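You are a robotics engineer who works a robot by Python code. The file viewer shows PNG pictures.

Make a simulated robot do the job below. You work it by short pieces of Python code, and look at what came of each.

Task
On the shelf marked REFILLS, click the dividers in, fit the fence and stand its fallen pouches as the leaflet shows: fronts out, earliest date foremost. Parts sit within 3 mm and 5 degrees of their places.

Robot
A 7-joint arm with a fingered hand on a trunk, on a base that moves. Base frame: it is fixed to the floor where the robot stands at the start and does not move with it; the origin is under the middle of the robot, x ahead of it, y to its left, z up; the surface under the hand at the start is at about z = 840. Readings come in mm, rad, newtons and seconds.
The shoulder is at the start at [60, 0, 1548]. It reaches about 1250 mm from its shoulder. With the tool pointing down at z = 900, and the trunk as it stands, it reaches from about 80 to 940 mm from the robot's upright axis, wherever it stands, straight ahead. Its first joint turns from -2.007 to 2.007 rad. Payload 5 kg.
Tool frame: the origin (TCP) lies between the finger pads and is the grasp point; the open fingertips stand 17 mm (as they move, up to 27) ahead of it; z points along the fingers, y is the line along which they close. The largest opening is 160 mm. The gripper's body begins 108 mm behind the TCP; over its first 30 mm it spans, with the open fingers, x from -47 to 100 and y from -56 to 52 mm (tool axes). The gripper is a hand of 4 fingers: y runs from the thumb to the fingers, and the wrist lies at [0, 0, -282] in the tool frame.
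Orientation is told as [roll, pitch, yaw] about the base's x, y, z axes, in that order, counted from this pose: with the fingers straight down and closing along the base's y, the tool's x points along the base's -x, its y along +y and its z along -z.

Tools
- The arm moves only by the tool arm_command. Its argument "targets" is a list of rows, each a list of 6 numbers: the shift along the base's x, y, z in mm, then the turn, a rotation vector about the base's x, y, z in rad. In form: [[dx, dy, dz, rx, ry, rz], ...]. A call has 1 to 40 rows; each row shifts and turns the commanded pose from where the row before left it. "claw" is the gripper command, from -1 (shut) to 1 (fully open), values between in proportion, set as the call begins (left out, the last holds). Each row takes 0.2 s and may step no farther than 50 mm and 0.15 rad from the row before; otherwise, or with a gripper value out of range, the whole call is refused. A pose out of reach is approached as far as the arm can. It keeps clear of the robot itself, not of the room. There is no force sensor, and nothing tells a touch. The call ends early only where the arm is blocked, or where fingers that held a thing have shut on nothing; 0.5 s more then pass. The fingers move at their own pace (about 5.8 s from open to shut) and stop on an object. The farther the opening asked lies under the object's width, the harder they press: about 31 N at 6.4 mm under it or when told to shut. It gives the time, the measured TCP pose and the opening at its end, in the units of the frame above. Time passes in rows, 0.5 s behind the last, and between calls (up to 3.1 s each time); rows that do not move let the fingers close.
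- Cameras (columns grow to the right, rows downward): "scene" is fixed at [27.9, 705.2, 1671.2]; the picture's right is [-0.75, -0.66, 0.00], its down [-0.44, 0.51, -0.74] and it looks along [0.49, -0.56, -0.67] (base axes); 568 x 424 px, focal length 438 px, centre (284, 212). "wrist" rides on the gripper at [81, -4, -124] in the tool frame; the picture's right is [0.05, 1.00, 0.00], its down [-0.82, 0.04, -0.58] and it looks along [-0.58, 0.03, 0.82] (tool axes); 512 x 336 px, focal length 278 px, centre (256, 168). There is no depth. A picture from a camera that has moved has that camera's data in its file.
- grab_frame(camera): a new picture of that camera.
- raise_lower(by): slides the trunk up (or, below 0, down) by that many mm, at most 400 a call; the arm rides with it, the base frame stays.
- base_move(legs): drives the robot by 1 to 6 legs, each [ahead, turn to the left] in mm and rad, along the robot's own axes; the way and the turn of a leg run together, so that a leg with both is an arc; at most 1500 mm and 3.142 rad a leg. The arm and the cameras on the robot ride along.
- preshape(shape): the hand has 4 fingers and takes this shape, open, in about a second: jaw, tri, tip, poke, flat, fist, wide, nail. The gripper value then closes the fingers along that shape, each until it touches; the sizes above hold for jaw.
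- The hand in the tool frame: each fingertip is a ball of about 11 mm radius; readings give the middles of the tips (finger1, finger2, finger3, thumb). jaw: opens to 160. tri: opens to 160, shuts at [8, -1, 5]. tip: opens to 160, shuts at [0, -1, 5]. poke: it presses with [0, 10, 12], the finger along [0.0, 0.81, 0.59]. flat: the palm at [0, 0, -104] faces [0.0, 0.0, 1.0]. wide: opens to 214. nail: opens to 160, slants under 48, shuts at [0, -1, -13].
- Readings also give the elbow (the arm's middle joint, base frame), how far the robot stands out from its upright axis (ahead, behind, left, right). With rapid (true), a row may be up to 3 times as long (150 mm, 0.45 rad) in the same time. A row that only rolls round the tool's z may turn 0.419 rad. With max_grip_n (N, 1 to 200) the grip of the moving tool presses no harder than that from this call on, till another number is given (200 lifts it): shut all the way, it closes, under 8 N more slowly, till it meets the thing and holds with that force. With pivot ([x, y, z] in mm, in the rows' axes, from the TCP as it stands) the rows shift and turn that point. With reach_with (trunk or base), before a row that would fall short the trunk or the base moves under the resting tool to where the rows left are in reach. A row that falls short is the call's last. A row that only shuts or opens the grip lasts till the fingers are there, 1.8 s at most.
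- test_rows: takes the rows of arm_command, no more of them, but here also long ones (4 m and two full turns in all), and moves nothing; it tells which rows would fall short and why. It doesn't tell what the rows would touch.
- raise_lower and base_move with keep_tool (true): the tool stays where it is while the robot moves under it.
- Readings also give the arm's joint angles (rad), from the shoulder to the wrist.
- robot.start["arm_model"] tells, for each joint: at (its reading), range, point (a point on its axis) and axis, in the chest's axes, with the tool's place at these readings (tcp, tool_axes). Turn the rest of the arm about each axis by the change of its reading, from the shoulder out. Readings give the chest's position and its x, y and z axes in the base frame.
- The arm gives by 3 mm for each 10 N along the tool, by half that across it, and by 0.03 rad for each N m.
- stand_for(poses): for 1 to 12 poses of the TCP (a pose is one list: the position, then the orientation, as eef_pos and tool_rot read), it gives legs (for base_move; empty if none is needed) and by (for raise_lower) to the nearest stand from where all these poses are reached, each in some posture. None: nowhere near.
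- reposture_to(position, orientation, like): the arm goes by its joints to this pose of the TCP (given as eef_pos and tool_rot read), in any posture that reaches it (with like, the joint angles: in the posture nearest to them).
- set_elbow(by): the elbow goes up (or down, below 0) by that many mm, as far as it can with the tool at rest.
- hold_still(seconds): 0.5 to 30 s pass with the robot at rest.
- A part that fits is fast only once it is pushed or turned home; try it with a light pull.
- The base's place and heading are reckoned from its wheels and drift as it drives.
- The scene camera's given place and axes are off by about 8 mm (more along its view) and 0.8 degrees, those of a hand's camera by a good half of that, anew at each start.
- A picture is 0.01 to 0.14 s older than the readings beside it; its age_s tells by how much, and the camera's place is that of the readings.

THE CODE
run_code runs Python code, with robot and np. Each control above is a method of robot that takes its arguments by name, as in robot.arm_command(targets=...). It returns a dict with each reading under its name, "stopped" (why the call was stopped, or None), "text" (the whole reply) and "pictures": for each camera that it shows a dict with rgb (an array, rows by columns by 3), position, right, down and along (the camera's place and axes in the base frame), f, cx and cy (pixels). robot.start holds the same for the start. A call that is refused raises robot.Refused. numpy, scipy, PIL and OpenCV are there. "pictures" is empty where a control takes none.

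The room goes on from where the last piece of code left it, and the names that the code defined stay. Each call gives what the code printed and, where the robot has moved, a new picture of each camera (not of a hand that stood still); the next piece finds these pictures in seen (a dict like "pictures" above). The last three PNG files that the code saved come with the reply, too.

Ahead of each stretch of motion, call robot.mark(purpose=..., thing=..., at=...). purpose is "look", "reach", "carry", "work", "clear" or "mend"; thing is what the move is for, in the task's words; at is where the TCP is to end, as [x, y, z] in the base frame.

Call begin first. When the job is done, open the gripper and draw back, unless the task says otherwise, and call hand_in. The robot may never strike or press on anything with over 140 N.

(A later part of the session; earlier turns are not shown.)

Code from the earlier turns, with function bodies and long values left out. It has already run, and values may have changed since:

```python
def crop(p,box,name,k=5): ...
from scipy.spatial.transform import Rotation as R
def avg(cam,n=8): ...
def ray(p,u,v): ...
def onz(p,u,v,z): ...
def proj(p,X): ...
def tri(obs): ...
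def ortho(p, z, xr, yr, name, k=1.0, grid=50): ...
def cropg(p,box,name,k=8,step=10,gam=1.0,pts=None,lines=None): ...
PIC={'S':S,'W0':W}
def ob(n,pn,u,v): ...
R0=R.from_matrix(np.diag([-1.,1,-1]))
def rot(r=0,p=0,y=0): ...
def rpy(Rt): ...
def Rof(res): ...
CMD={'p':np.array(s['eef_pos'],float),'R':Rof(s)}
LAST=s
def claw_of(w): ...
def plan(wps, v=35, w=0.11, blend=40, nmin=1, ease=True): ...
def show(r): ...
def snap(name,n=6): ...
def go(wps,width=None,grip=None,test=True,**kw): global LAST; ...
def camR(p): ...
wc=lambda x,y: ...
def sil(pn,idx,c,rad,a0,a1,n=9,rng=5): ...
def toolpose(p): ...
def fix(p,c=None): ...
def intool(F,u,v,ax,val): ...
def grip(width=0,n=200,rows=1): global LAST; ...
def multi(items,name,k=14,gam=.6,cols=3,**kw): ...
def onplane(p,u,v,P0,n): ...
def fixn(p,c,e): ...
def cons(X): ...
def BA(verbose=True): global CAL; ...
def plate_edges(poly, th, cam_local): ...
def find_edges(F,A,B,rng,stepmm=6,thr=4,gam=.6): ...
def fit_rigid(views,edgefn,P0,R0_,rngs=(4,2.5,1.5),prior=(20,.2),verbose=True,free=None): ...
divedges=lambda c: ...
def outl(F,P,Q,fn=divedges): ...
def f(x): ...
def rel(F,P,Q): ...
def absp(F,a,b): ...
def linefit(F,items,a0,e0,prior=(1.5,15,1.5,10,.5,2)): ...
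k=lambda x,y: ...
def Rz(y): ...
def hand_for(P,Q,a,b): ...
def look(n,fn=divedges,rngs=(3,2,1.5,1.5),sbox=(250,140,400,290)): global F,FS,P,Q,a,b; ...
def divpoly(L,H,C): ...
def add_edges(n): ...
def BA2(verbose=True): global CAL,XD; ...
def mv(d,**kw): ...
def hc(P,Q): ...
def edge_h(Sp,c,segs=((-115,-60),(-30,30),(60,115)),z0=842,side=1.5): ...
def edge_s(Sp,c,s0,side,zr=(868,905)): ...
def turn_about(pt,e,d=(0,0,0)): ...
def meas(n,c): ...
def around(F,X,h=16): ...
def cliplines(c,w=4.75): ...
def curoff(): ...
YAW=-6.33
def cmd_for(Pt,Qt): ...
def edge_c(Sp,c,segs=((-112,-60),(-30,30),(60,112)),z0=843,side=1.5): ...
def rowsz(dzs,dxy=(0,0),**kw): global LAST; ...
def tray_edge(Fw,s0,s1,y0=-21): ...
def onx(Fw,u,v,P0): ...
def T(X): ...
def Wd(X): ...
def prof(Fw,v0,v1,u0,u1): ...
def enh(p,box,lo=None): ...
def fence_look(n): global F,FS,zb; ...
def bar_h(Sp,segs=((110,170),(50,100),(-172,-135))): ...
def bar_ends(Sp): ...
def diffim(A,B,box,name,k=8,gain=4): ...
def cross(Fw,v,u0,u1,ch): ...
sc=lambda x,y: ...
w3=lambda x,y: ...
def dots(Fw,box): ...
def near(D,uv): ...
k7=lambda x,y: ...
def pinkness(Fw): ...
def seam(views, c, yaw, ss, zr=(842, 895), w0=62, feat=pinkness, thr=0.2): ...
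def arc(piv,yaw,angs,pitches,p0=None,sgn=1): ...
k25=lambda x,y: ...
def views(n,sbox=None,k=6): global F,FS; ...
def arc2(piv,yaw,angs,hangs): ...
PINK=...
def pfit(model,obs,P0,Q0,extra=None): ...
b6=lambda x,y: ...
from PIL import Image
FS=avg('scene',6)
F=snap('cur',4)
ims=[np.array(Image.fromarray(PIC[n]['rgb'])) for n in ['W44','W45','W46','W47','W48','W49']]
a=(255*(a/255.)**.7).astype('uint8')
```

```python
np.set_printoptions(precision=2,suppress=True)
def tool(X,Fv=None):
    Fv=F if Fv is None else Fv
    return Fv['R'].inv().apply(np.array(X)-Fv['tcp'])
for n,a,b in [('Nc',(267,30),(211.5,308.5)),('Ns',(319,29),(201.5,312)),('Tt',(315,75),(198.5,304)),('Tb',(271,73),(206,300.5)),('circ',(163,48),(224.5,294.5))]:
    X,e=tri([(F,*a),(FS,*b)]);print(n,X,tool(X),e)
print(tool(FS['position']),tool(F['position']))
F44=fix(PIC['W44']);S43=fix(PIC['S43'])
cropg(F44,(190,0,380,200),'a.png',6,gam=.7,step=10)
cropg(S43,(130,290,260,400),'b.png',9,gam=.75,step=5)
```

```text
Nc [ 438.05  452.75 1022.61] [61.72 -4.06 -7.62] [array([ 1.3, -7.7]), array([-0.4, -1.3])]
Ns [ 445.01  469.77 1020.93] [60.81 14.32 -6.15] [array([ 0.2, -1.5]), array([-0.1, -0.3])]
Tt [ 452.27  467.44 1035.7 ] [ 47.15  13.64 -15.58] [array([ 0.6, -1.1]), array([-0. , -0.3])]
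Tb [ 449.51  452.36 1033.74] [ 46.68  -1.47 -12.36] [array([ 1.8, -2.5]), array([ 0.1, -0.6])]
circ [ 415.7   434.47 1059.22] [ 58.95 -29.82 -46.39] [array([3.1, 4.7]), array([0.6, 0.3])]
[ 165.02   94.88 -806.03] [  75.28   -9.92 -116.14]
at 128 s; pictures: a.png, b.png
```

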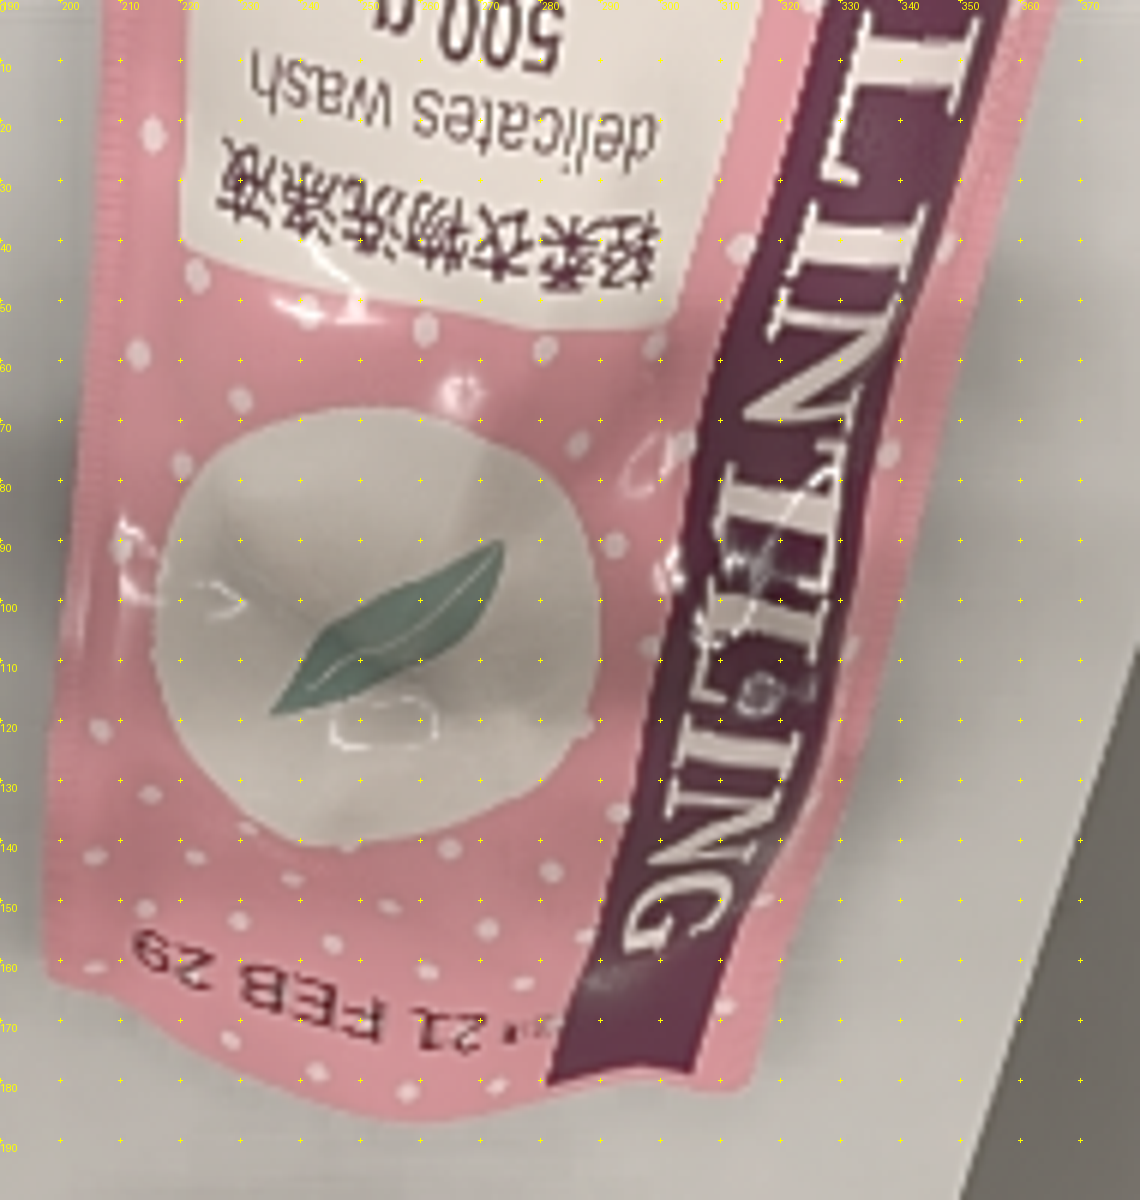

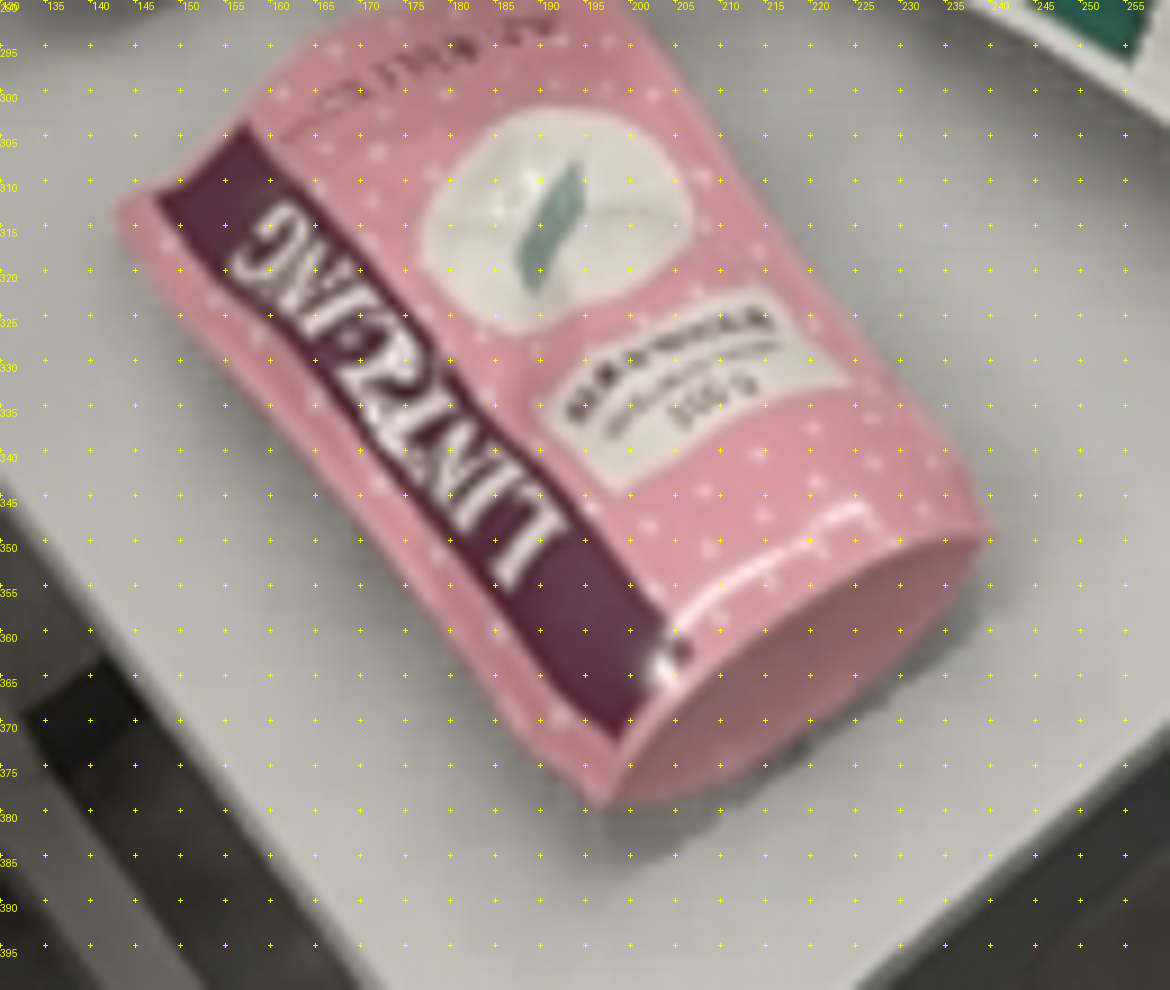

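```python
pairs={'Nc':((314,70.5),(184.5,335.7)),'L1c':((334,2.5),(193,348)),'L1t':((352.5,4),(187,355)),'LabTL':((302,54),(189.5,335)),'LabTR':((220,41),(214.5,321)),'leafb':((273.5,90),(189.3,322)),'LEAF':((235,119),(194.2,306.5)),'PR':((281,180.5),(157,302.7)),'PL':((305.5,178.5),(147,311.3)),'TL':((314.5,181.5),(142.3,312.3))}
X3={}
for n,(a,b) in pairs.items():
    X3[n],e=tri([(F44,*a),(S43,*b)]);print(n,X3[n],e)
obs=[(S43,'BL',np.array((197,378.5)),1),(S43,'BR',np.array((240,348.5)),1),(S43,'PBL',np.array((198.5,371.5)),1)]+[(F44,n,np.array(pairs[n][0]),2) for n in ['LEAF','PR','PL','TL']]+[(S43,n,np.array(pairs[n][1]),2) for n in ['LEAF','PR','PL','TL']]
Pl,Ql=pfit(PINK,obs,np.array([410,470,870.]),R.from_euler('ZYZ',[-12,93,0],degrees=True))
for n in X3: print(n,Ql.inv().apply(X3[n]-Pl))
```

```text
Nc [515.6  479.33 882.18] [array([-0.3, -0.6]), array([-0.2, -0.1])]
L1c [471.93 488.72 894.23] [array([1.7, 2.2]), array([0.9, 0.1])]
L1t [474.59 503.63 884.37] [array([1.7, 2.4]), array([1. , 0.1])]
LabTL [504.64 471.08 885.12] [array([2. , 2.6]), array([1.1, 0.2])]
LabTR [492.29 412.99 882.75] [array([3.5, 2. ]), array([ 1.3, -0.4])]
leafb [531.97 449.63 880.37] [array([1.6, 2.2]), array([1. , 0.2])]
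LEAF [556.98 415.55 876.49] [array([1.5, 1.8]), array([0.9, 0.2])]
PR [646.3  455.62 851.79] [array([0. , 1.4]), array([0.4, 0.5])]
PL [647.14 483.62 848.72] [array([0. , 1.1]), array([0.3, 0.4])]
TL [649.58 493.24 852.57] [array([0. , 1.5]), array([0.4, 0.6])]
pouch [426.62 466.67 857.79] T [-129.47  543.02  857.79] up [ 0.99 -0.17 -0.03] left [ 0.17  0.99 -0.01] ZYZ [-9.78 91.57 -0.67] res [ 2.2  1.   1.2 -0.2 -2.5 -1.1  2.   1.1  0.8  0.3 -0.3  1.2 -1.   1.4 -0.6  2.4  0.8  1.1  0.8 -0.5  0.6 -0.1]
Nc [-27.04  27.28  84.84]
L1c [-37.88  28.99  39.9 ]
L1t [-28.21  44.25  40.26]
LabTL [-29.6   17.26  75.36]
LabTR [-26.47 -42.06  73.12]
leafb [-25.5    0.81 106.05]
LEAF [-22.11 -28.5  136.59]
PR [ -0.28  26.42 218.44]
PL [  2.57  54.19 214.6 ]
TL [ -1.42  64.04 215.27]
at 128 s; pictures: none, as the robot has not moved
```

```python
for z in (866,870,874):
    bl,br=onz(S43,197,378.5,z),onz(S43,240,348.5,z);c=(bl+br)/2
    top=(X3['TL']+np.array([-11,-62,0]));up=top-c;H=np.linalg.norm(up);up/=H
    def onpl(p,u,v,c,n):
        o,d=ray(p,u,v);return o+d*((c-o)@n)/(d@n)
    print(z,bl,br,np.linalg.norm(bl-br),H,'rim',onpl(S43,215,357.5,c,up),onpl(S43,222,369,c,up))
z=870;bl,br=onz(S43,197,378.5,z),onz(S43,240,348.5,z);c=(bl+br)/2;up=top-c;up/=np.linalg.norm(up)
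lf=bl-br;lf-=up*(lf@up);lf/=np.linalg.norm(lf);Ql=R.from_matrix(np.c_[np.cross(lf,up),lf,up]);Pl=c
PK={n:Ql.inv().apply(X3[n]-Pl) for n in X3};PK['BL']=Ql.inv().apply(bl-c);PK['BR']=Ql.inv().apply(br-c)
def onx(p,u,v,x):
    return Ql.inv().apply(onpl(p,u,v,Pl+Ql.apply([x,0,0]),Ql.apply([1,0,0]))-Pl)
for n,uv,x in [('A',(299,57.5),-22),('B',(281,58),-26),('C',(261,55),-27),('D',(286.3,74),-23),('E',(304,74),-20),('G',(338,75.5),-7),('H',(292.5,91),-20),('I',(298,108),-17),('J',(331.5,108),-5)]:
    PK[n]=onx(F44,*uv,x)
PK['PBL']=onx(S43,198.5,371.5,-10);PK['PBR']=onx(S43,207,361.5,-25);PK['LabBL']=onx(S43,198.3,344,-28)
for n in PK: print(n,PK[n])
```

```text
866 [433.17 519.69 866.  ] [415.06 420.07 866.  ] 101.25569663178716 218.33359765625627 rim [426.55 474.62 891.25] [422.12 467.39 841.27]
870 [431.18 520.66 870.  ] [413.16 421.53 870.  ] 100.75419149922898 220.73968483961497 rim [424.96 475.59 894.39] [419.84 468.84 846.14]
874 [429.19 521.63 874.  ] [411.26 423.   874.  ] 100.25268636667086 223.21507585158705 rim [423.35 476.57 897.6 ] [417.58 470.27 850.94]
Nc [-19.29  25.02  89.15]
L1c [-27.77  26.34  43.69]
L1t [-17.94  41.49  44.38]
LabTL [-21.48  14.92  79.66]
LabTR [-18.98 -44.45  78.23]
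leafb [-19.17  -1.23 110.7 ]
LEAF [-17.72 -30.22 141.68]
PR [  0.53  25.38 223.96]
PL [  3.91  53.07 219.97]
TL [  0.02  62.97 220.33]
BL [-0.   50.38 -0.12]
BR [  0.   -50.38   0.12]
A [-22.    11.36  80.61]
B [-26.    -2.18  81.36]
C [-27.   -16.83  80.76]
D [-23.    4.3  93.5]
E [-20.    18.26  92.89]
G [-7.   48.93 95.27]
H [-20.    12.31 107.56]
I [-17.    20.6  123.19]
J [ -5.    52.95 125.34]
PBL [-10.    42.28   4.48]
PBR [-25.    21.44   2.41]
LabBL [-28.    14.95  45.93]
at 128 s; pictures: none, as the robot has not moved
```

```python
z=867;bl,br=onz(S43,197,378.5,z),onz(S43,240,348.5,z);c=(bl+br)/2;up=top+[0,0,4]-c;up/=np.linalg.norm(up)
lf=bl-br;lf-=up*(lf@up);lf/=np.linalg.norm(lf);Ql=R.from_matrix(np.c_[np.cross(lf,up),lf,up]);Pl=c
PK={n:Ql.inv().apply(X3[n]-Pl) for n in X3};PK['BL']=Ql.inv().apply(bl-c);PK['BR']=Ql.inv().apply(br-c)
for n,uv,x in [('A',(299,57.5),-23),('B',(281,58),-24),('C',(261,55),-23),('D',(286.3,74),-22),('E',(304,74),-20),('G',(338,75.5),-8),('H',(292.5,91),-19),('I',(298,108),-17),('J',(331.5,108),-5)]:
    PK[n]=onx(F44,*uv,x)
PK['PBL']=onx(S43,198.5,371.5,-10);PK['PBR']=onx(S43,206,360.5,-21);PK['LabBL']=onx(S43,198.3,344,-28)
A_=np.array
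obs=[(FS,n,A_(uv),s) for n,uv,s in [('BL',(218.3,359.5),1),('BR',(252,329.5),1.5),('PBL',(223.8,354.7),1),('PBR',(236.2,346.7),2),('LabBL',(231.3,325),2),('L1c',(225.5,328),2),('L1t',(215.5,334),2),('Nc',(211.5,308.5),2)]]
obs+=[(F,n,A_(uv),s) for n,uv,s in [('Nc',(267,30),1.5),('A',(228,8),1.5),('B',(180,10),1.5),('C',(158,21),2),('D',(211,52.5),2),('E',(251,52),2),('G',(341.5,52),2),('H',(230.5,93),4),('I',(242,135),6),('J',(328,140),6)]]
Pp,Qp=pfit(PK,obs,A_([410,450,930.]),R.from_euler('ZYZ',[-12,45,30],degrees=True))
def rel(Pp,Qp,Fv):
    print('foot in tool',tool(Pp,Fv),'up in tool',Fv['R'].inv().apply(Qp.apply([0,0,1])),'tcp in pouch',Qp.inv().apply(Fv['tcp']-Pp))
    Rf=Rz(YAW)*Qp.inv()*Fv['R'];print('final rpy',(Rf*R0.inv()).as_euler('xyz',degrees=True));return Qp.inv().apply(Fv['tcp']-Pp),Rf
off,Rf=rel(Pp,Qp,F)
for n,t in [('cam',(75,-10,-116)),('camlow',(97,-10,-116)),('f1',(30,10,5)),('f1kn',(41,55,-50)),('thumbkn',(12,-90,-50)),('palm',(50,50,-110)),('wrist',(0,0,-282))]:
    print(n,T(Wd(A_([104,91.7,843.5])+off)+Rf.apply(t)))
```

```text
pouch [384.28 450.7  955.78] T [-169.79  522.48  955.78] up [ 0.71 -0.15  0.69] left [-0.1   0.94  0.32] ZYZ [-12.35  46.31  26.09] res [-0.3 -0.2  0.9  0.5 -0.5 -2.  -1.8 -2.4 -1.6 -1.8  1.  -0.1  1.6 -0.9  0.4 -2.7  0.4 -0.2 -1.1 -2.3  2.2 -0.5  0.3 -1.8 -0.2 -0.9 -0.4 -1.5  2.5 -0.4  0.4
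 -0.1  0.9  0.1  1.8  0.4]
foot in tool [138.19 -19.31  28.18] up in tool [-0.96  0.04 -0.27] tcp in pouch [ 16.53   6.64 141.23]
final rpy [  7.41 -74.03 -44.97]
cam [  3.47 160.09 943.92]
camlow [ -1.26 163.87 922.77]
f1 [123.44 109.54 954.87]
f1kn [ 99.2  176.98 960.9 ]
thumbkn [ 29.68  48.46 983.64]
palm [ 45.14 203.94 968.44]
wrist [-112.16  237.83 1061.67]
at 128 s; pictures: none, as the robot has not moved
```

```python
am=robot.start['arm_model'];print(am)
def ontool(Fv,u,v,ax,val):
    o,d=ray(Fv,u,v);o=tool(o);d=F['R'].inv().apply(d);return o+d*(val-o[ax])/d[ax]
print('f1 dist',ontool(F,354,93,0,41),'f1 mid',ontool(F,457,137,0,43),ontool(F,411,126,0,43),ontool(F,504,148,0,43))
print('th dist',ontool(F,165,154,0,12),'th mid',ontool(F,58,211,0,15),ontool(F,3,228,0,15),ontool(F,110,195,0,15))
for uv in [(220.5,317.5),(231,313),(227.5,304.5),(217,309.5),(209,290)]: print('camhouse',ontool(FS,*uv,2,-135))
ph=Wd(A_([104,91.7,843.5+125])+off);Rh=Rz(22)*Rf
go([((520,330,1110),rot(2,-52,-20)),(ph,Rh),(Wd(A_([104,91.7,843.5])+off),Rf)],test='only')
for x in (35,-35,-104):
    print(x,robot.stand_for(poses=[list(Wd(A_([x,91.7,843.5])+off))+list((Rf*R0.inv()).as_euler('xyz'))])['text'])
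```

```text
{'at': [1.32505, 1.01823, 0.4845, 1.6338, -0.69429, 0.66846, -2.04762], 'range': [[-1.95477, 1.95477], [-0.31416, 2.70526], [-2.56563, 2.56563], [0.03491, 2.56563], [-2.86234, 2.86234], [-2.00713, 2.00713], [-3.00197, 3.00197]], 'point': [[59.9, 0.3, -99.9], [59.9, 0.3, 0.1], [90.9, -123.3, 78.7], [187.7, -426.3, 229.6], [279.4, -504.8, 134.5], [451.9, -594.0, -111.4], [451.9, -594.0, -181.4]], 'axis': [[0.0, -0.0002, -1.0], [0.9699, 0.2433, 0.0], [0.2071, -0.8255, 0.525], [0.7988, 0.4525, 0.3964], [0.5507, -0.2846, -0.7847], [0.4588, 0.8886, -0.0003], [-0.0001, -0.0002, -1.0]], 'slides': [False, False, False, False, False, False, False], 'tcp': [451.9, -594.0, -393.1], 'tool_axes': [[-1.0, -0.0003, 0.0001], [-0.0003, 1.0, -0.0002], [-0.0001, -0.0002, -1.0]]}
f1 dist [ 41.    29.03 -15.94] f1 mid [ 43.    44.98 -52.17] [ 43.    35.28 -46.67] [ 43.    53.96 -57.08]
th dist [ 12.   -43.81 -17.61] th mid [ 15.   -64.87 -55.63] [ 15.   -75.52 -62.75] [ 15.   -53.05 -47.77]
camhouse [  98.42    6.15 -135.  ]
camhouse [  99.86  -10.73 -135.  ]
camhouse [  86.07  -11.87 -135.  ]
camhouse [  85.41    5.44 -135.  ]
camhouse [  53.49    2.96 -135.  ]
19 every row is in reach
fingertips at the last pose, as now bent (base frame): [[630.0, 7.0, 953.0], [630.0, -6.0, 982.0], [630.0, -15.0, 1011.0], [608.0, -31.0, 981.0]]
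35 legs: []
by: 0.0
-35 legs: []
by: 0.0
-104 legs: []
by: 0.0
at 128 s; pictures: scene, wrist
```

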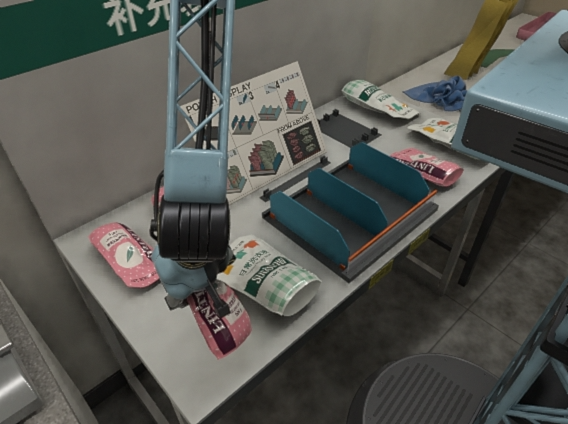

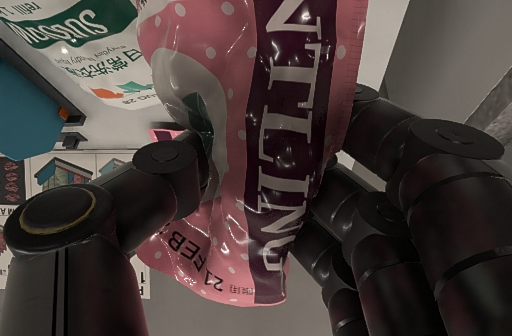

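```python
Rh=Rz(20)*Rf
ph=Wd(A_([96,91.7,843.5+128])+Rz(20).apply(off))
go([((520,340,1110),rot(1,-48,-20)),(ph,Rh)],v=32,w=.1)
robot.hold_still(seconds=0.5)
views('53')
```

```text
t 132.2 pos [618.1, 4.5, 1107.8] rpy [  7.73 -73.51 -24.98] w 18.6 stop None
   cmd [ 615.46    3.6  1112.73] [  7.41 -74.03 -24.97] q [-0.354, 1.368, -0.061, 2.285, -2.55, 1.672, 1.953] elbow [529.3, 171.3, 1608.3] chest [-0.0, 1.0, 1550.8]
tcp [ 618.14    4.12 1107.38] [ 111.88  104.41 1107.38] sd 2.405004343612944
at 134 s; pictures: scene, wrist, b.png, a.png
```

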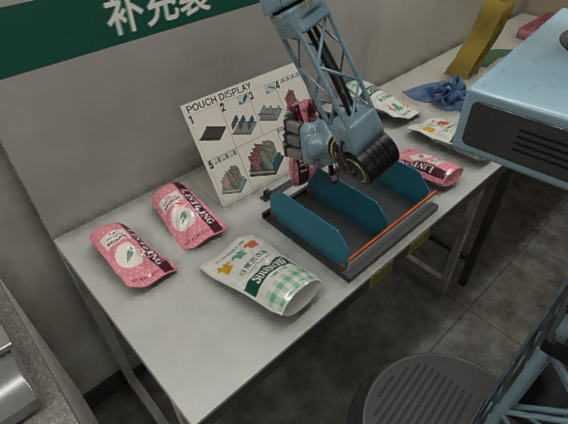

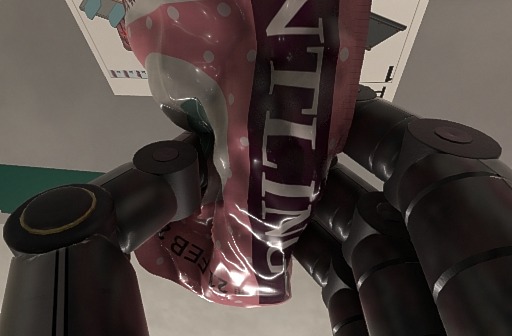

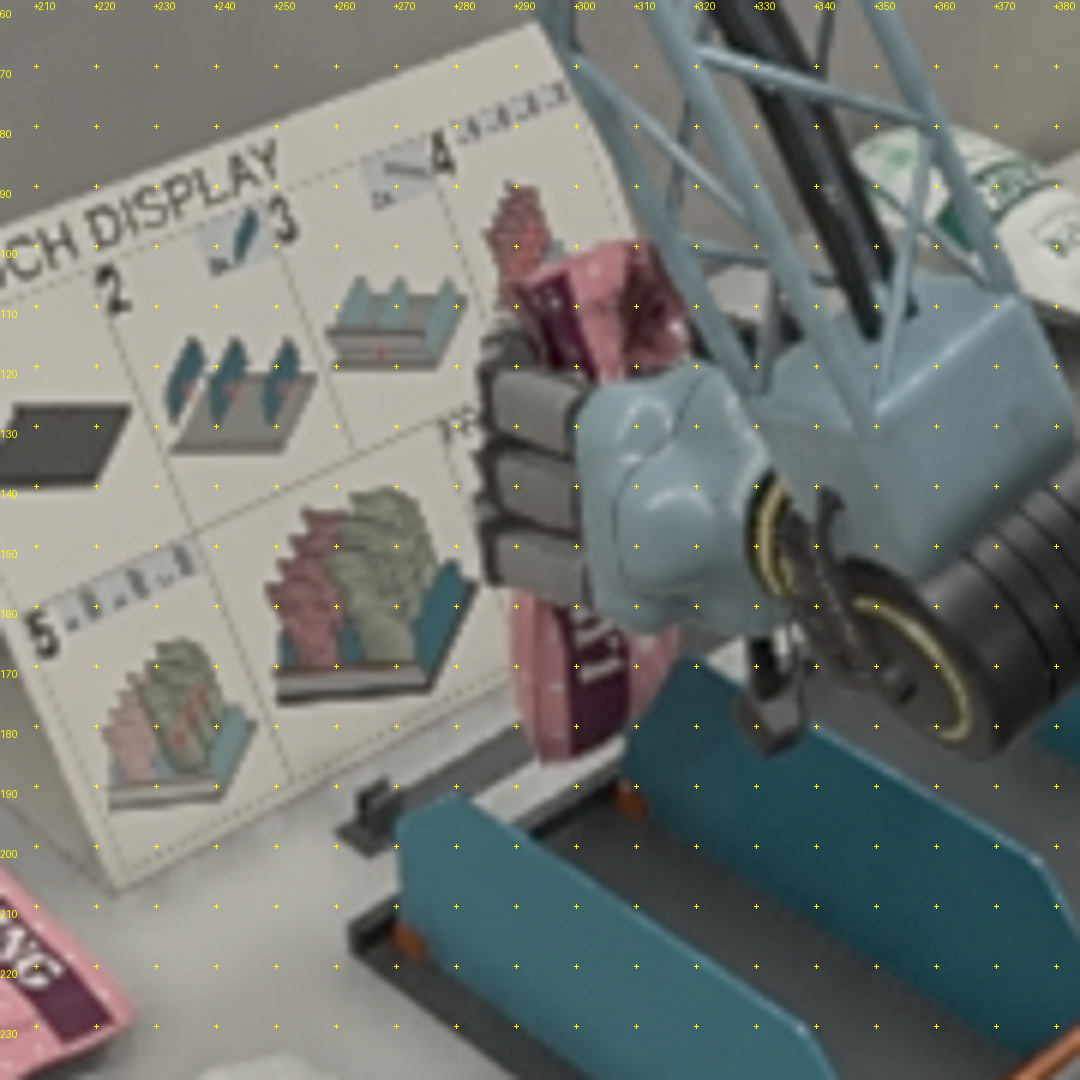

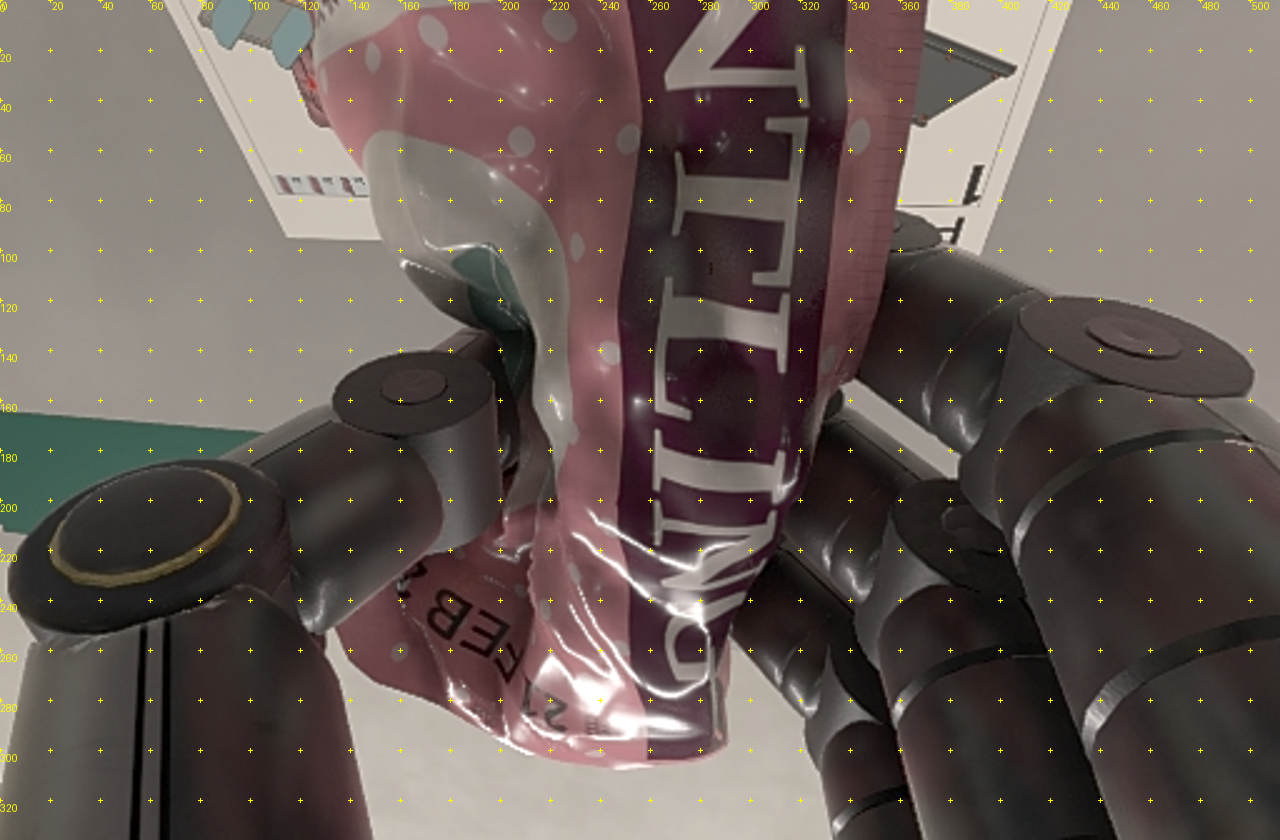

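```python
F52=fix(PIC['W52']);S52=fix(PIC['S52'])
def carry(Pp,Qp,F0,F1):
    D=F1['R']*F0['R'].inv();return F1['tcp']+D.apply(Pp-F0['tcp']),D*Qp
def lens(a,b,z,n=24):
    t=np.linspace(0,2*np.pi,n+1);y=a*np.cos(t);x=b*np.sign(np.sin(t))*(1-(y/a)**2)**.75
    return np.c_[x,y,np.full(n+1,z)]
def outline(P,Q,k='p'):
    a,b,H,at=(50.5,25,220,63) if k=='p' else (70,35,255,82)
    L=[lens(a,b,0),A_([[0,a,0],[0,at,H],[0,-at,H-10],[0,-a,0]])]
    return [P+Q.apply(l) for l in L]
P1,Q1=carry(Pp,Qp,F52,F)
cropg(FS,(275,90,345,200),'b.png',10,gam=.75,step=5,lines=outline(P1,Q1),pts=[P1+Q1.apply(PK[n]) for n in ['PBL','PBR','L1c','L1t','LabBL']])
cropg(FS,(280,150,330,195),'a.png',20,gam=.75,step=5)
print(T(P1))
```

```text
[ 98.68  92.43 966.15]
at 134 s; pictures: b.png, a.png
```

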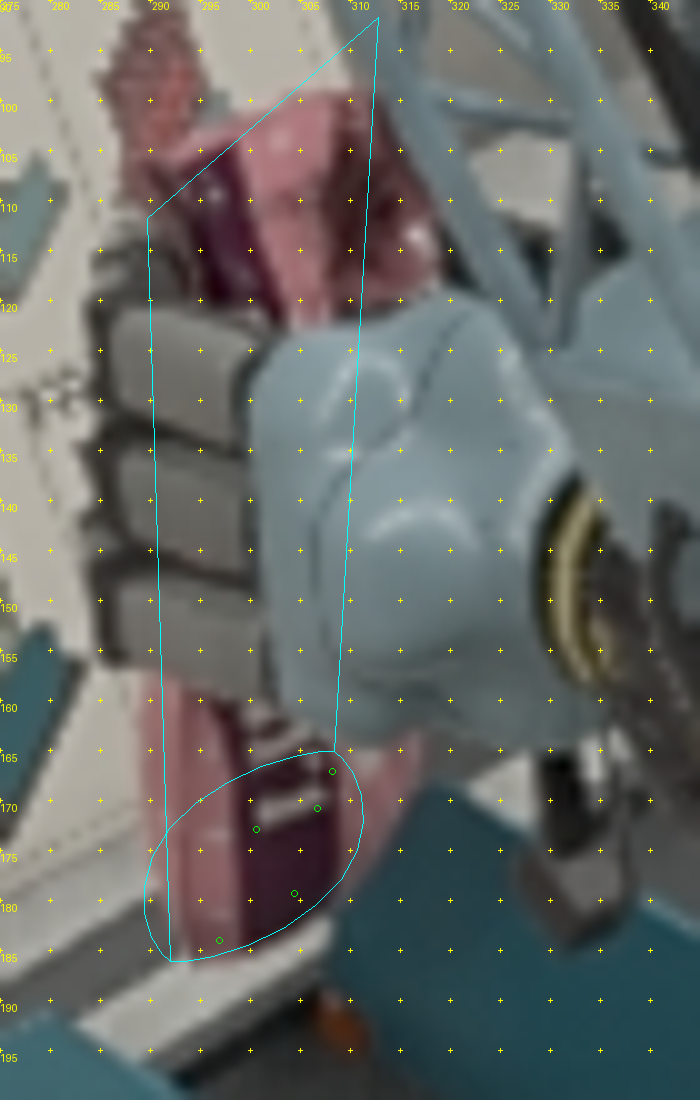

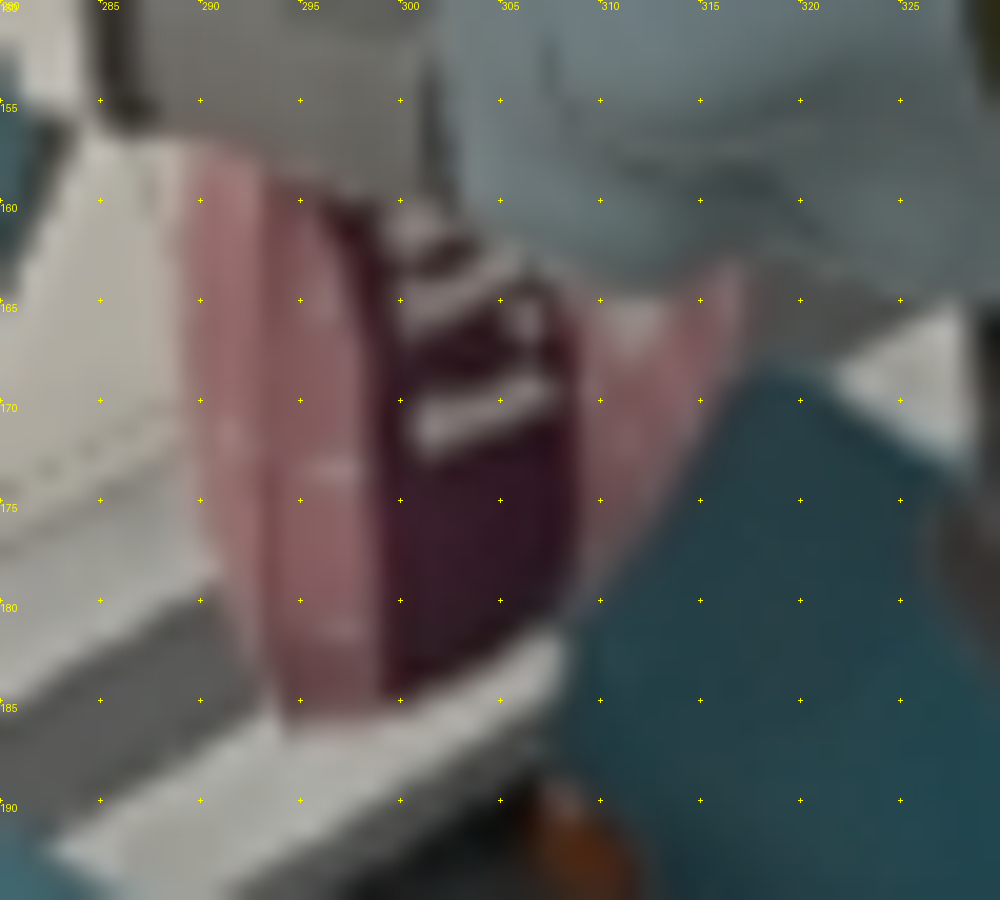

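```python
obs=[(FS,n,A_(uv),s) for n,uv,s in [('BL',(294,187),1),('PBL',(299,185),1),('PBR',(308.8,180),1.5),('LabBL',(310.5,167),2),('L1c',(308,170),1.5),('L1t',(301,173),1.5)]]
obs+=[(F,n,A_(uv),s*1.5) for n,uv,s in [('Nc',(267,33),1.5),('A',(224,10),1.5),('B',(173,13),1.5),('C',(149,23),2),('D',(208,56),2),('E',(251,55.5),2),('G',(343.5,54),2),('H',(230,99),4),('I',(243.5,141),6),('J',(331.5,143),6)]]
def ex(P,Q):
    P0_,Q0_=carry(P,Q,F,F52)
    return np.concatenate([(proj(S52,P0_+Q0_.apply(PK[n]))-uv)*1.9/2.5 for n,uv in [('BL',(218.3,359.5)),('BR',(252,329.5)),('PBR',(236.2,346.7))]])
P2,Q2=pfit(PK,obs,P1,Q1,ex);off2,Rf2=rel(P2,Q2,F)
P3,Q3=pfit(PK,obs,P1,Q1);rel(P3,Q3,F)
HP=[('cam+',(100,6,-135)),('cam-',(100,-12,-135)),('camf+',(88,6,-112)),('camf-',(88,-14,-112)),('f1d',(42,29,-16)),('f1d2',(42,20,-10)),('f1m',(44,35,-46)),('f1m2',(44,54,-46)),('palm',(50,50,-110)),('palm2',(50,0,-104)),('wrist',(0,0,-282))]
for n,t in HP: print(n,T(Wd(A_([104,91.7,843.5])+off2)+Rf2.apply(t)))
cropg(FS,(275,90,345,200),'b.png',10,gam=.75,step=5,lines=outline(P2,Q2),pts=[P2+Q2.apply(PK[n]) for n in ['PBL','PBR','L1c','L1t','LabBL']]+[F['tcp']+F['R'].apply(t) for n,t in HP])
```

```text
pouch [594.34  -4.95 967.1 ] T [ 89.22  92.76 967.1 ] up [ 0.07 -0.02  1.  ] left [-0.22  0.97  0.03] ZYZ [-15.13   4.01  27.95] res [ 0.6  0.1  0.3 -0.7 -3.8  0.  -0.8  0.3  0.6  1.4  1.9 -0.2 -0.1  0.7 -0.7 -0.7  1.7  0.1  0.5 -1.  -0.2 -0.2 -0.6 -0.4  1.3  0.6  0.1 -0.   0.5  0.1  1.
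  0.4  0.5 -0.7  2.4  0.6 -0.8 -2.8]
foot in tool [139.77 -20.82  18.91] up in tool [-0.98  0.04 -0.2 ] tcp in pouch [ 16.53   8.19 141.38]
final rpy [ 10.57 -77.99 -47.08]
pouch [585.76  -7.78 966.06] T [ 81.    89.01 966.06] up [ 0.16 -0.04  0.99] left [-0.04  1.    0.04] ZYZ [-12.41   9.53  14.88] res [ 1.2 -0.5  0.8 -0.8 -2.   0.9 -0.5  0.5 -0.2  1.2  0.1 -1.1  0.3  1.  -0.4 -0.4  1.3  0.1 -0.7 -1.2 -0.3 -0.1 -0.4 -0.3  0.6  0.5  0.2 -0.1  0.5 -0.2  0.7
 -0.1]
foot in tool [142.58 -26.15  12.11] up in tool [-0.99  0.05 -0.11] tcp in pouch [  9.86  16.6  144.18]
final rpy [ 24.46 -83.06 -50.43]
cam+ [ -6.71 184.61 914.92]
cam- [-15.81 169.1  914.23]
camf+ [ 14.69 171.74 921.95]
camf- [  4.58 154.5  921.19]
f1d [115.   138.41 948.18]
f1d2 [115.54 127.72 946.61]
f1m [ 92.27 158.51 952.59]
f1m2 [101.88 174.88 953.32]
palm [ 44.63 203.52 960.39]
palm2 [ 24.43 157.5  957.25]
wrist [-118.66  237.68 1042.58]
at 134 s; pictures: b.png
```

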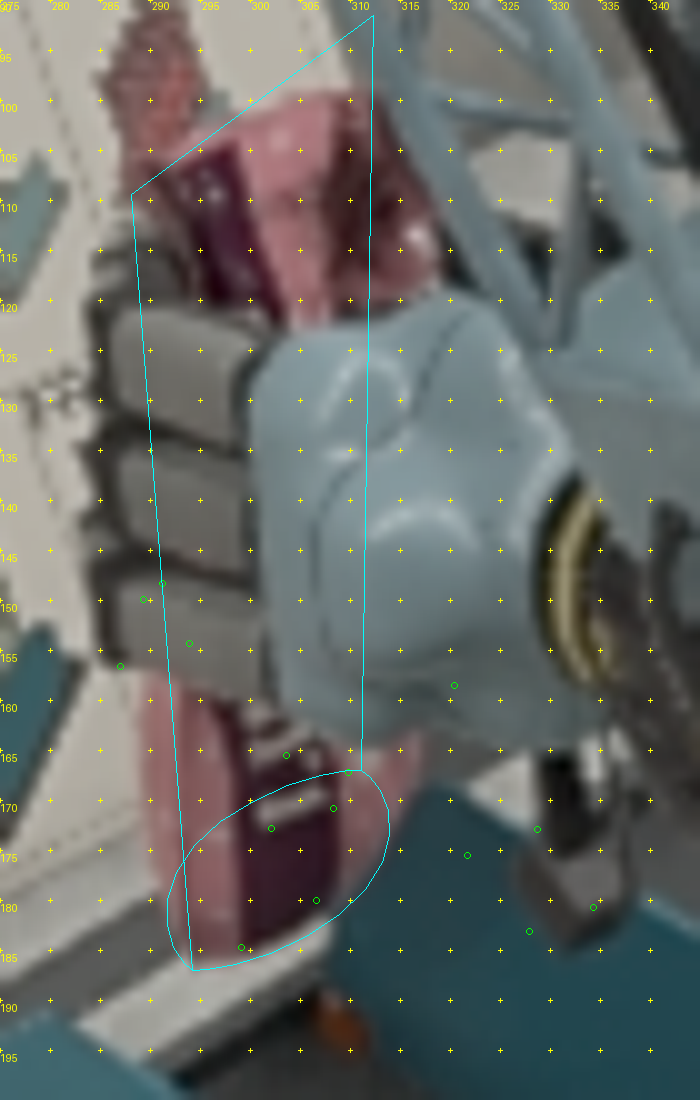

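```python
import itertools
cr,cd,ca=A_([.05,1,0]),A_([-.82,.04,-.58]),A_([-.58,.03,.82])
CAMB=A_([A_([81,-4,-124])-10*ca+10*(i*cr+j*cd+k*ca) for i,j,k in itertools.product((-1,0,1),repeat=3)]+[(x,y,z) for x in (50,60,70,80) for y in (-12,4) for z in (-140,-125)])
def seg(a,b,n=8): return np.linspace(a,b,n)
FING=np.vstack([seg((41,10,5),(42,29,-16)),seg((42,29,-16),(44,45,-52)),seg((44,35,-46),(44,55,-46)),seg((44,35,-58),(44,55,-58)),seg((44,45,-52),(45,35,-105)),seg((50,52,-106),(50,-56,-106),12),seg((50,52,-140),(50,-56,-140),12)])
def ddiv(X,y0):
    X=np.atleast_2d(X);top=953-np.maximum(0,np.abs(X[:,0])-102)
    dy=np.abs(X[:,1]-y0)-1.5;dz=(X[:,2]-top)*np.where(np.abs(X[:,0])>102,.707,1);dx=np.abs(X[:,0])-146
    d=np.c_[dx,dy,dz];return (np.linalg.norm(np.maximum(d,0),axis=1)+np.minimum(d.max(1),0)).min()
TT=lambda X:A_([T(x) for x in np.atleast_2d(X)])
def place_pose(P,Q,Fv,x,y,yaw=0,side=0,back=0,dz=0,a=50.5,b=25):
    Qf=Rz(YAW+yaw)*R.from_euler('xy',[side,back],degrees=True)
    z=843.5-Qf.apply(lens(a,b,0))[:,2].min()+dz
    Pf=Wd([x,y,z]);D=Qf*Q.inv()
    return Pf+D.apply(Fv['tcp']-P),D*Fv['R'],Pf,Qf
for y,yaw,side,back in [(91,10,4,2),(88,10,4,2),(88,8,5,2),(90,12,3,2),(86,12,2,2),(88,8,6,0)]:
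    p,Rr,Pf,Qf=place_pose(P2,Q2,F,102,y,yaw,side,back)
    body=TT(Pf+Qf.apply(np.vstack([lens(50.5,25,0),lens(55,30,40),lens(59,22,110)])))
    print((y,yaw,side,back),T(p),(Rr*R0.inv()).as_euler('xyz',degrees=True),'cam',ddiv(TT(p+Rr.apply(CAMB)),164.3).round(1),'fing',ddiv(TT(p+Rr.apply(FING)),164.3).round(1),'body',ddiv(body,19.1).round(1),body[:,0].max().round(1))
cropg(FS,(275,140,345,200),'b.png',14,gam=.75,step=5,pts=F['tcp']+F['R'].apply(np.vstack([CAMB,FING])))
```

```text
(91, 10, 4, 2) [123.43  93.06 987.96] [ 16.74 -73.77 -43.14] cam 3.3 fing 9.2 body 10.9 134.3
(88, 10, 4, 2) [123.43  90.06 987.96] [ 16.74 -73.77 -43.14] cam 6.3 fing 9.4 body 9.3 134.3
(88, 8, 5, 2) [123.83  86.86 988.79] [ 19.08 -73.03 -47.42] cam 3.5 fing 11.7 body 7.0 134.0
(90, 12, 3, 2) [122.83  95.22 987.12] [ 14.18 -74.48 -38.64] cam 7.2 fing 7.0 body 12.9 134.6
(86, 12, 2, 2) [122.31  93.64 986.25] [ 11.39 -75.16 -35.91] cam 9.7 fing 4.9 body 10.5 134.4
(88, 8, 6, 0) [119.29  83.73 990.24] [ 26.71 -73.44 -54.73] cam 5.7 fing 14.3 body 4.1 132.8
at 134 s; pictures: b.png
```

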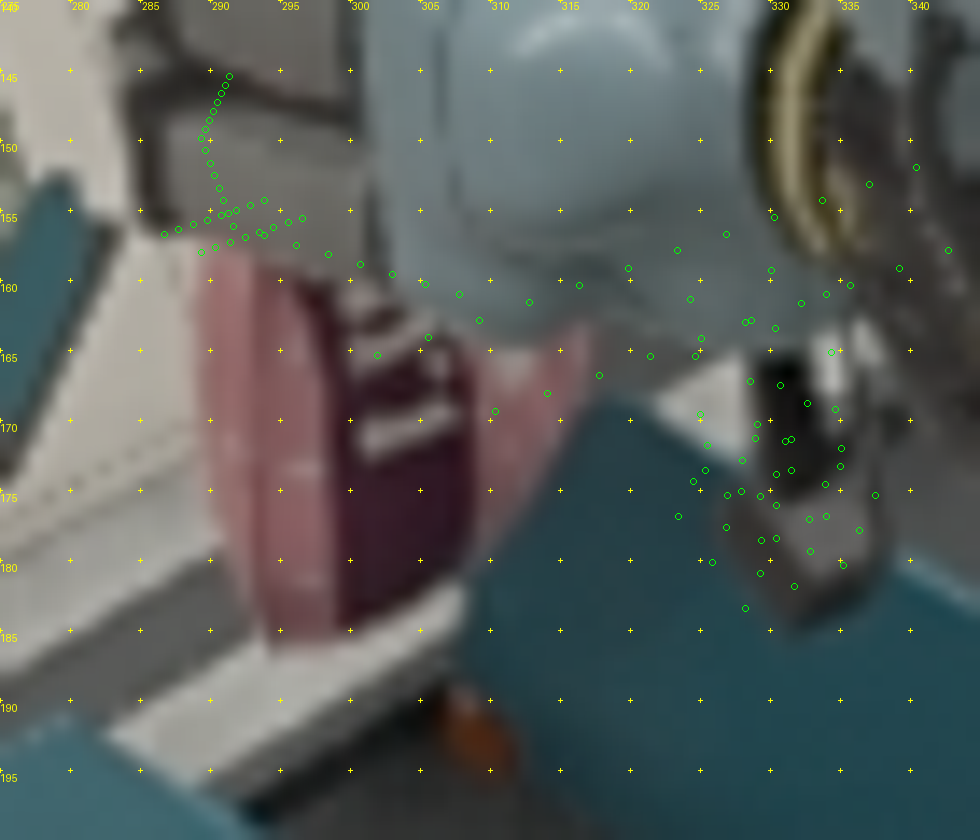

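```python
p,Rr,Pf,Qf=place_pose(P2,Q2,F,102,88.5,10,4,1.5)
dp=F['tcp']-CMD['p'];dR=F['R']*CMD['R'].inv();print(dp,np.degrees(dR.as_rotvec()))
pc=p-[dp[0],dp[1],0]+[0,0,3];Rc=dR.inv()*Rr
robot.mark(purpose="carry",thing="pink pouch 21 FEB 29",at=[float(x) for x in p])
go([(pc+[0,0,95],Rc),(pc+[0,0,15],Rc),(pc,Rc)],v=18,w=.07)
views('54')
P4,Q4=carry(P2,Q2,fix(PIC['W53']),F);print(T(P4))
cropg(FS,(255,150,385,260),'b.png',9,gam=.75,step=5,lines=outline(P4,Q4),pts=F['tcp']+F['R'].apply(CAMB[:27]))
```

```text
[ 2.69  0.52 -5.35] [-0.03 -0.02  0.11]
t 136.5 pos [624.8, -12.2, 990.4] rpy [ 17.59 -74.14 -44.12] w 18.6 stop None
   cmd [624.18 -11.51 991.15] [ 18.1  -74.08 -44.55] q [-0.319, 1.593, 0.002, 1.997, -2.4, 1.637, 1.963] elbow [532.6, 153.5, 1498.5] chest [-0.0, 0.9, 1550.6]
tcp [624.36 -11.52 989.65] [119.78  89.55 989.65] sd 1.6842514019236892
[ 99.44  87.34 848.55]
at 138 s; pictures: scene, wrist, a.png, b.png
```

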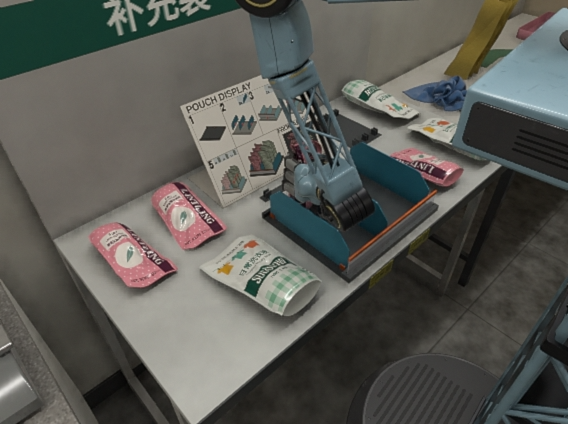

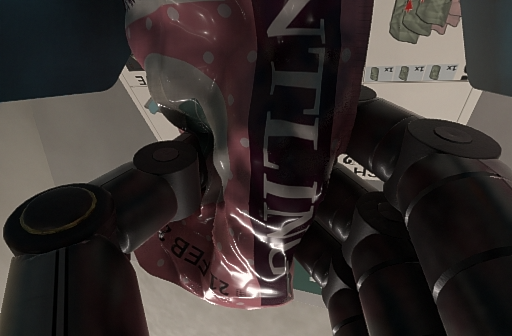

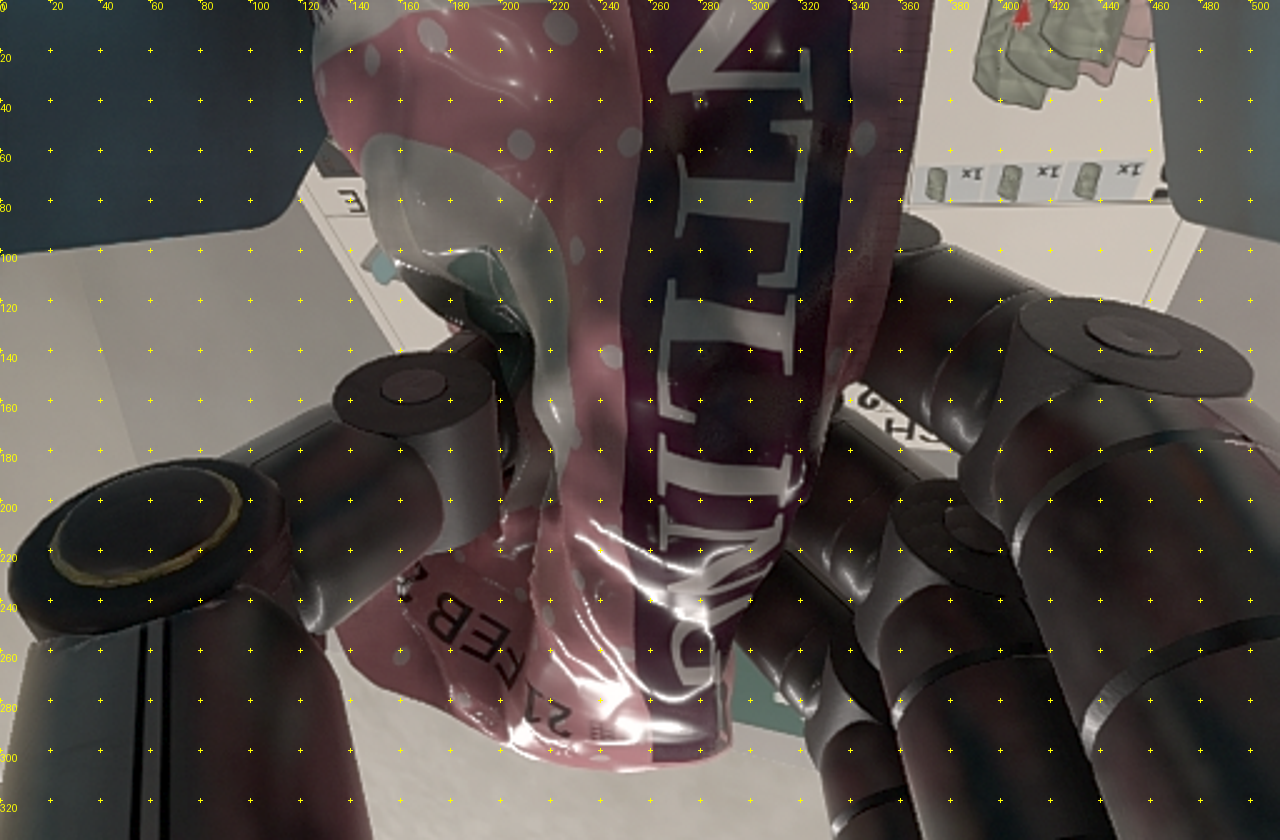

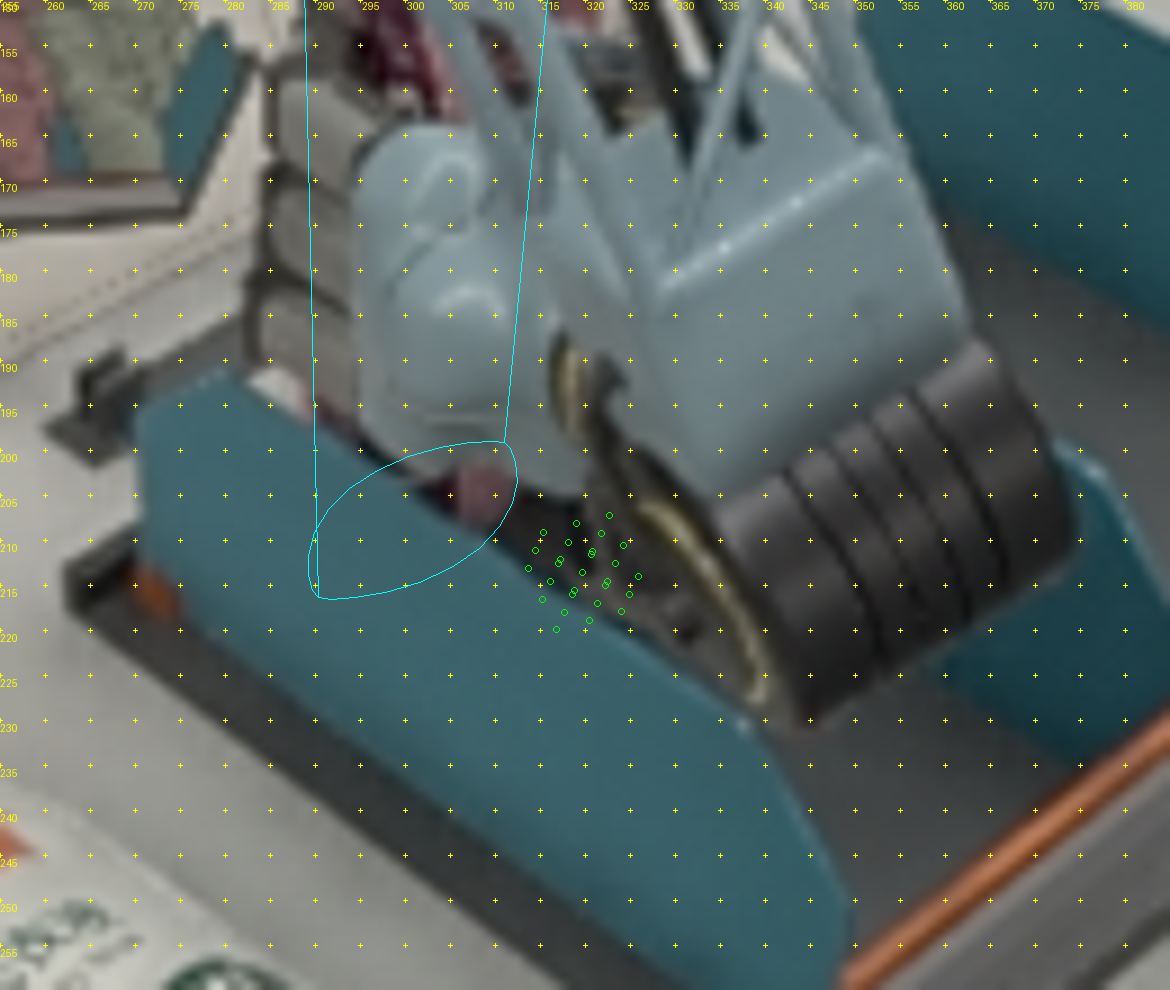

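```python
mv((0,0,-4.5),nmin=1,ease=False)
Fa=fix(snap('W55a',2))
robot.mark(purpose="clear",thing="pink pouch 21 FEB 29",at=[float(x) for x in CMD['p']+[-15,0,110]])
mv((-5,0,-1),width=60,nmin=6,ease=False)
print(LAST['fingertips'])
views('55');cropg(Fa,(0,0,512,336),'c.png',2.5,step=20,gam=.7)
```

```text
t 141.4 pos [626.5, -11.7, 987.4] rpy [ 17.42 -74.08 -44.12] w 18.7 stop None
   cmd [624.18 -11.51 986.65] [ 18.1  -74.08 -44.55] q [-0.307, 1.593, 0.01, 1.993, -2.407, 1.642, 1.951] elbow [533.3, 154.2, 1494.5] chest [0.6, -0.2, 1549.1]
t 144.4 pos [621.8, -12.6, 983.0] rpy [ 17.76 -73.97 -44.35] w 38.4 stop None
   cmd [619.21 -10.96 985.65] [ 18.1  -74.08 -44.55] q [-0.309, 1.602, 0.01, 1.995, -2.407, 1.648, 1.962] elbow [534.8, 152.7, 1490.9] chest [0.5, 0.3, 1548.9]
[[29.6, 29.2, 6.0], [0.0, 24.2, 5.6], [-30.3, 30.5, 6.8], [0.0, -33.0, 3.9]]
tcp [619.75 -12.05 981.13] [115.25  88.52 981.13] sd 1.1344077102010799
at 144 s; pictures: scene, wrist, b.png, a.png, c.png
```

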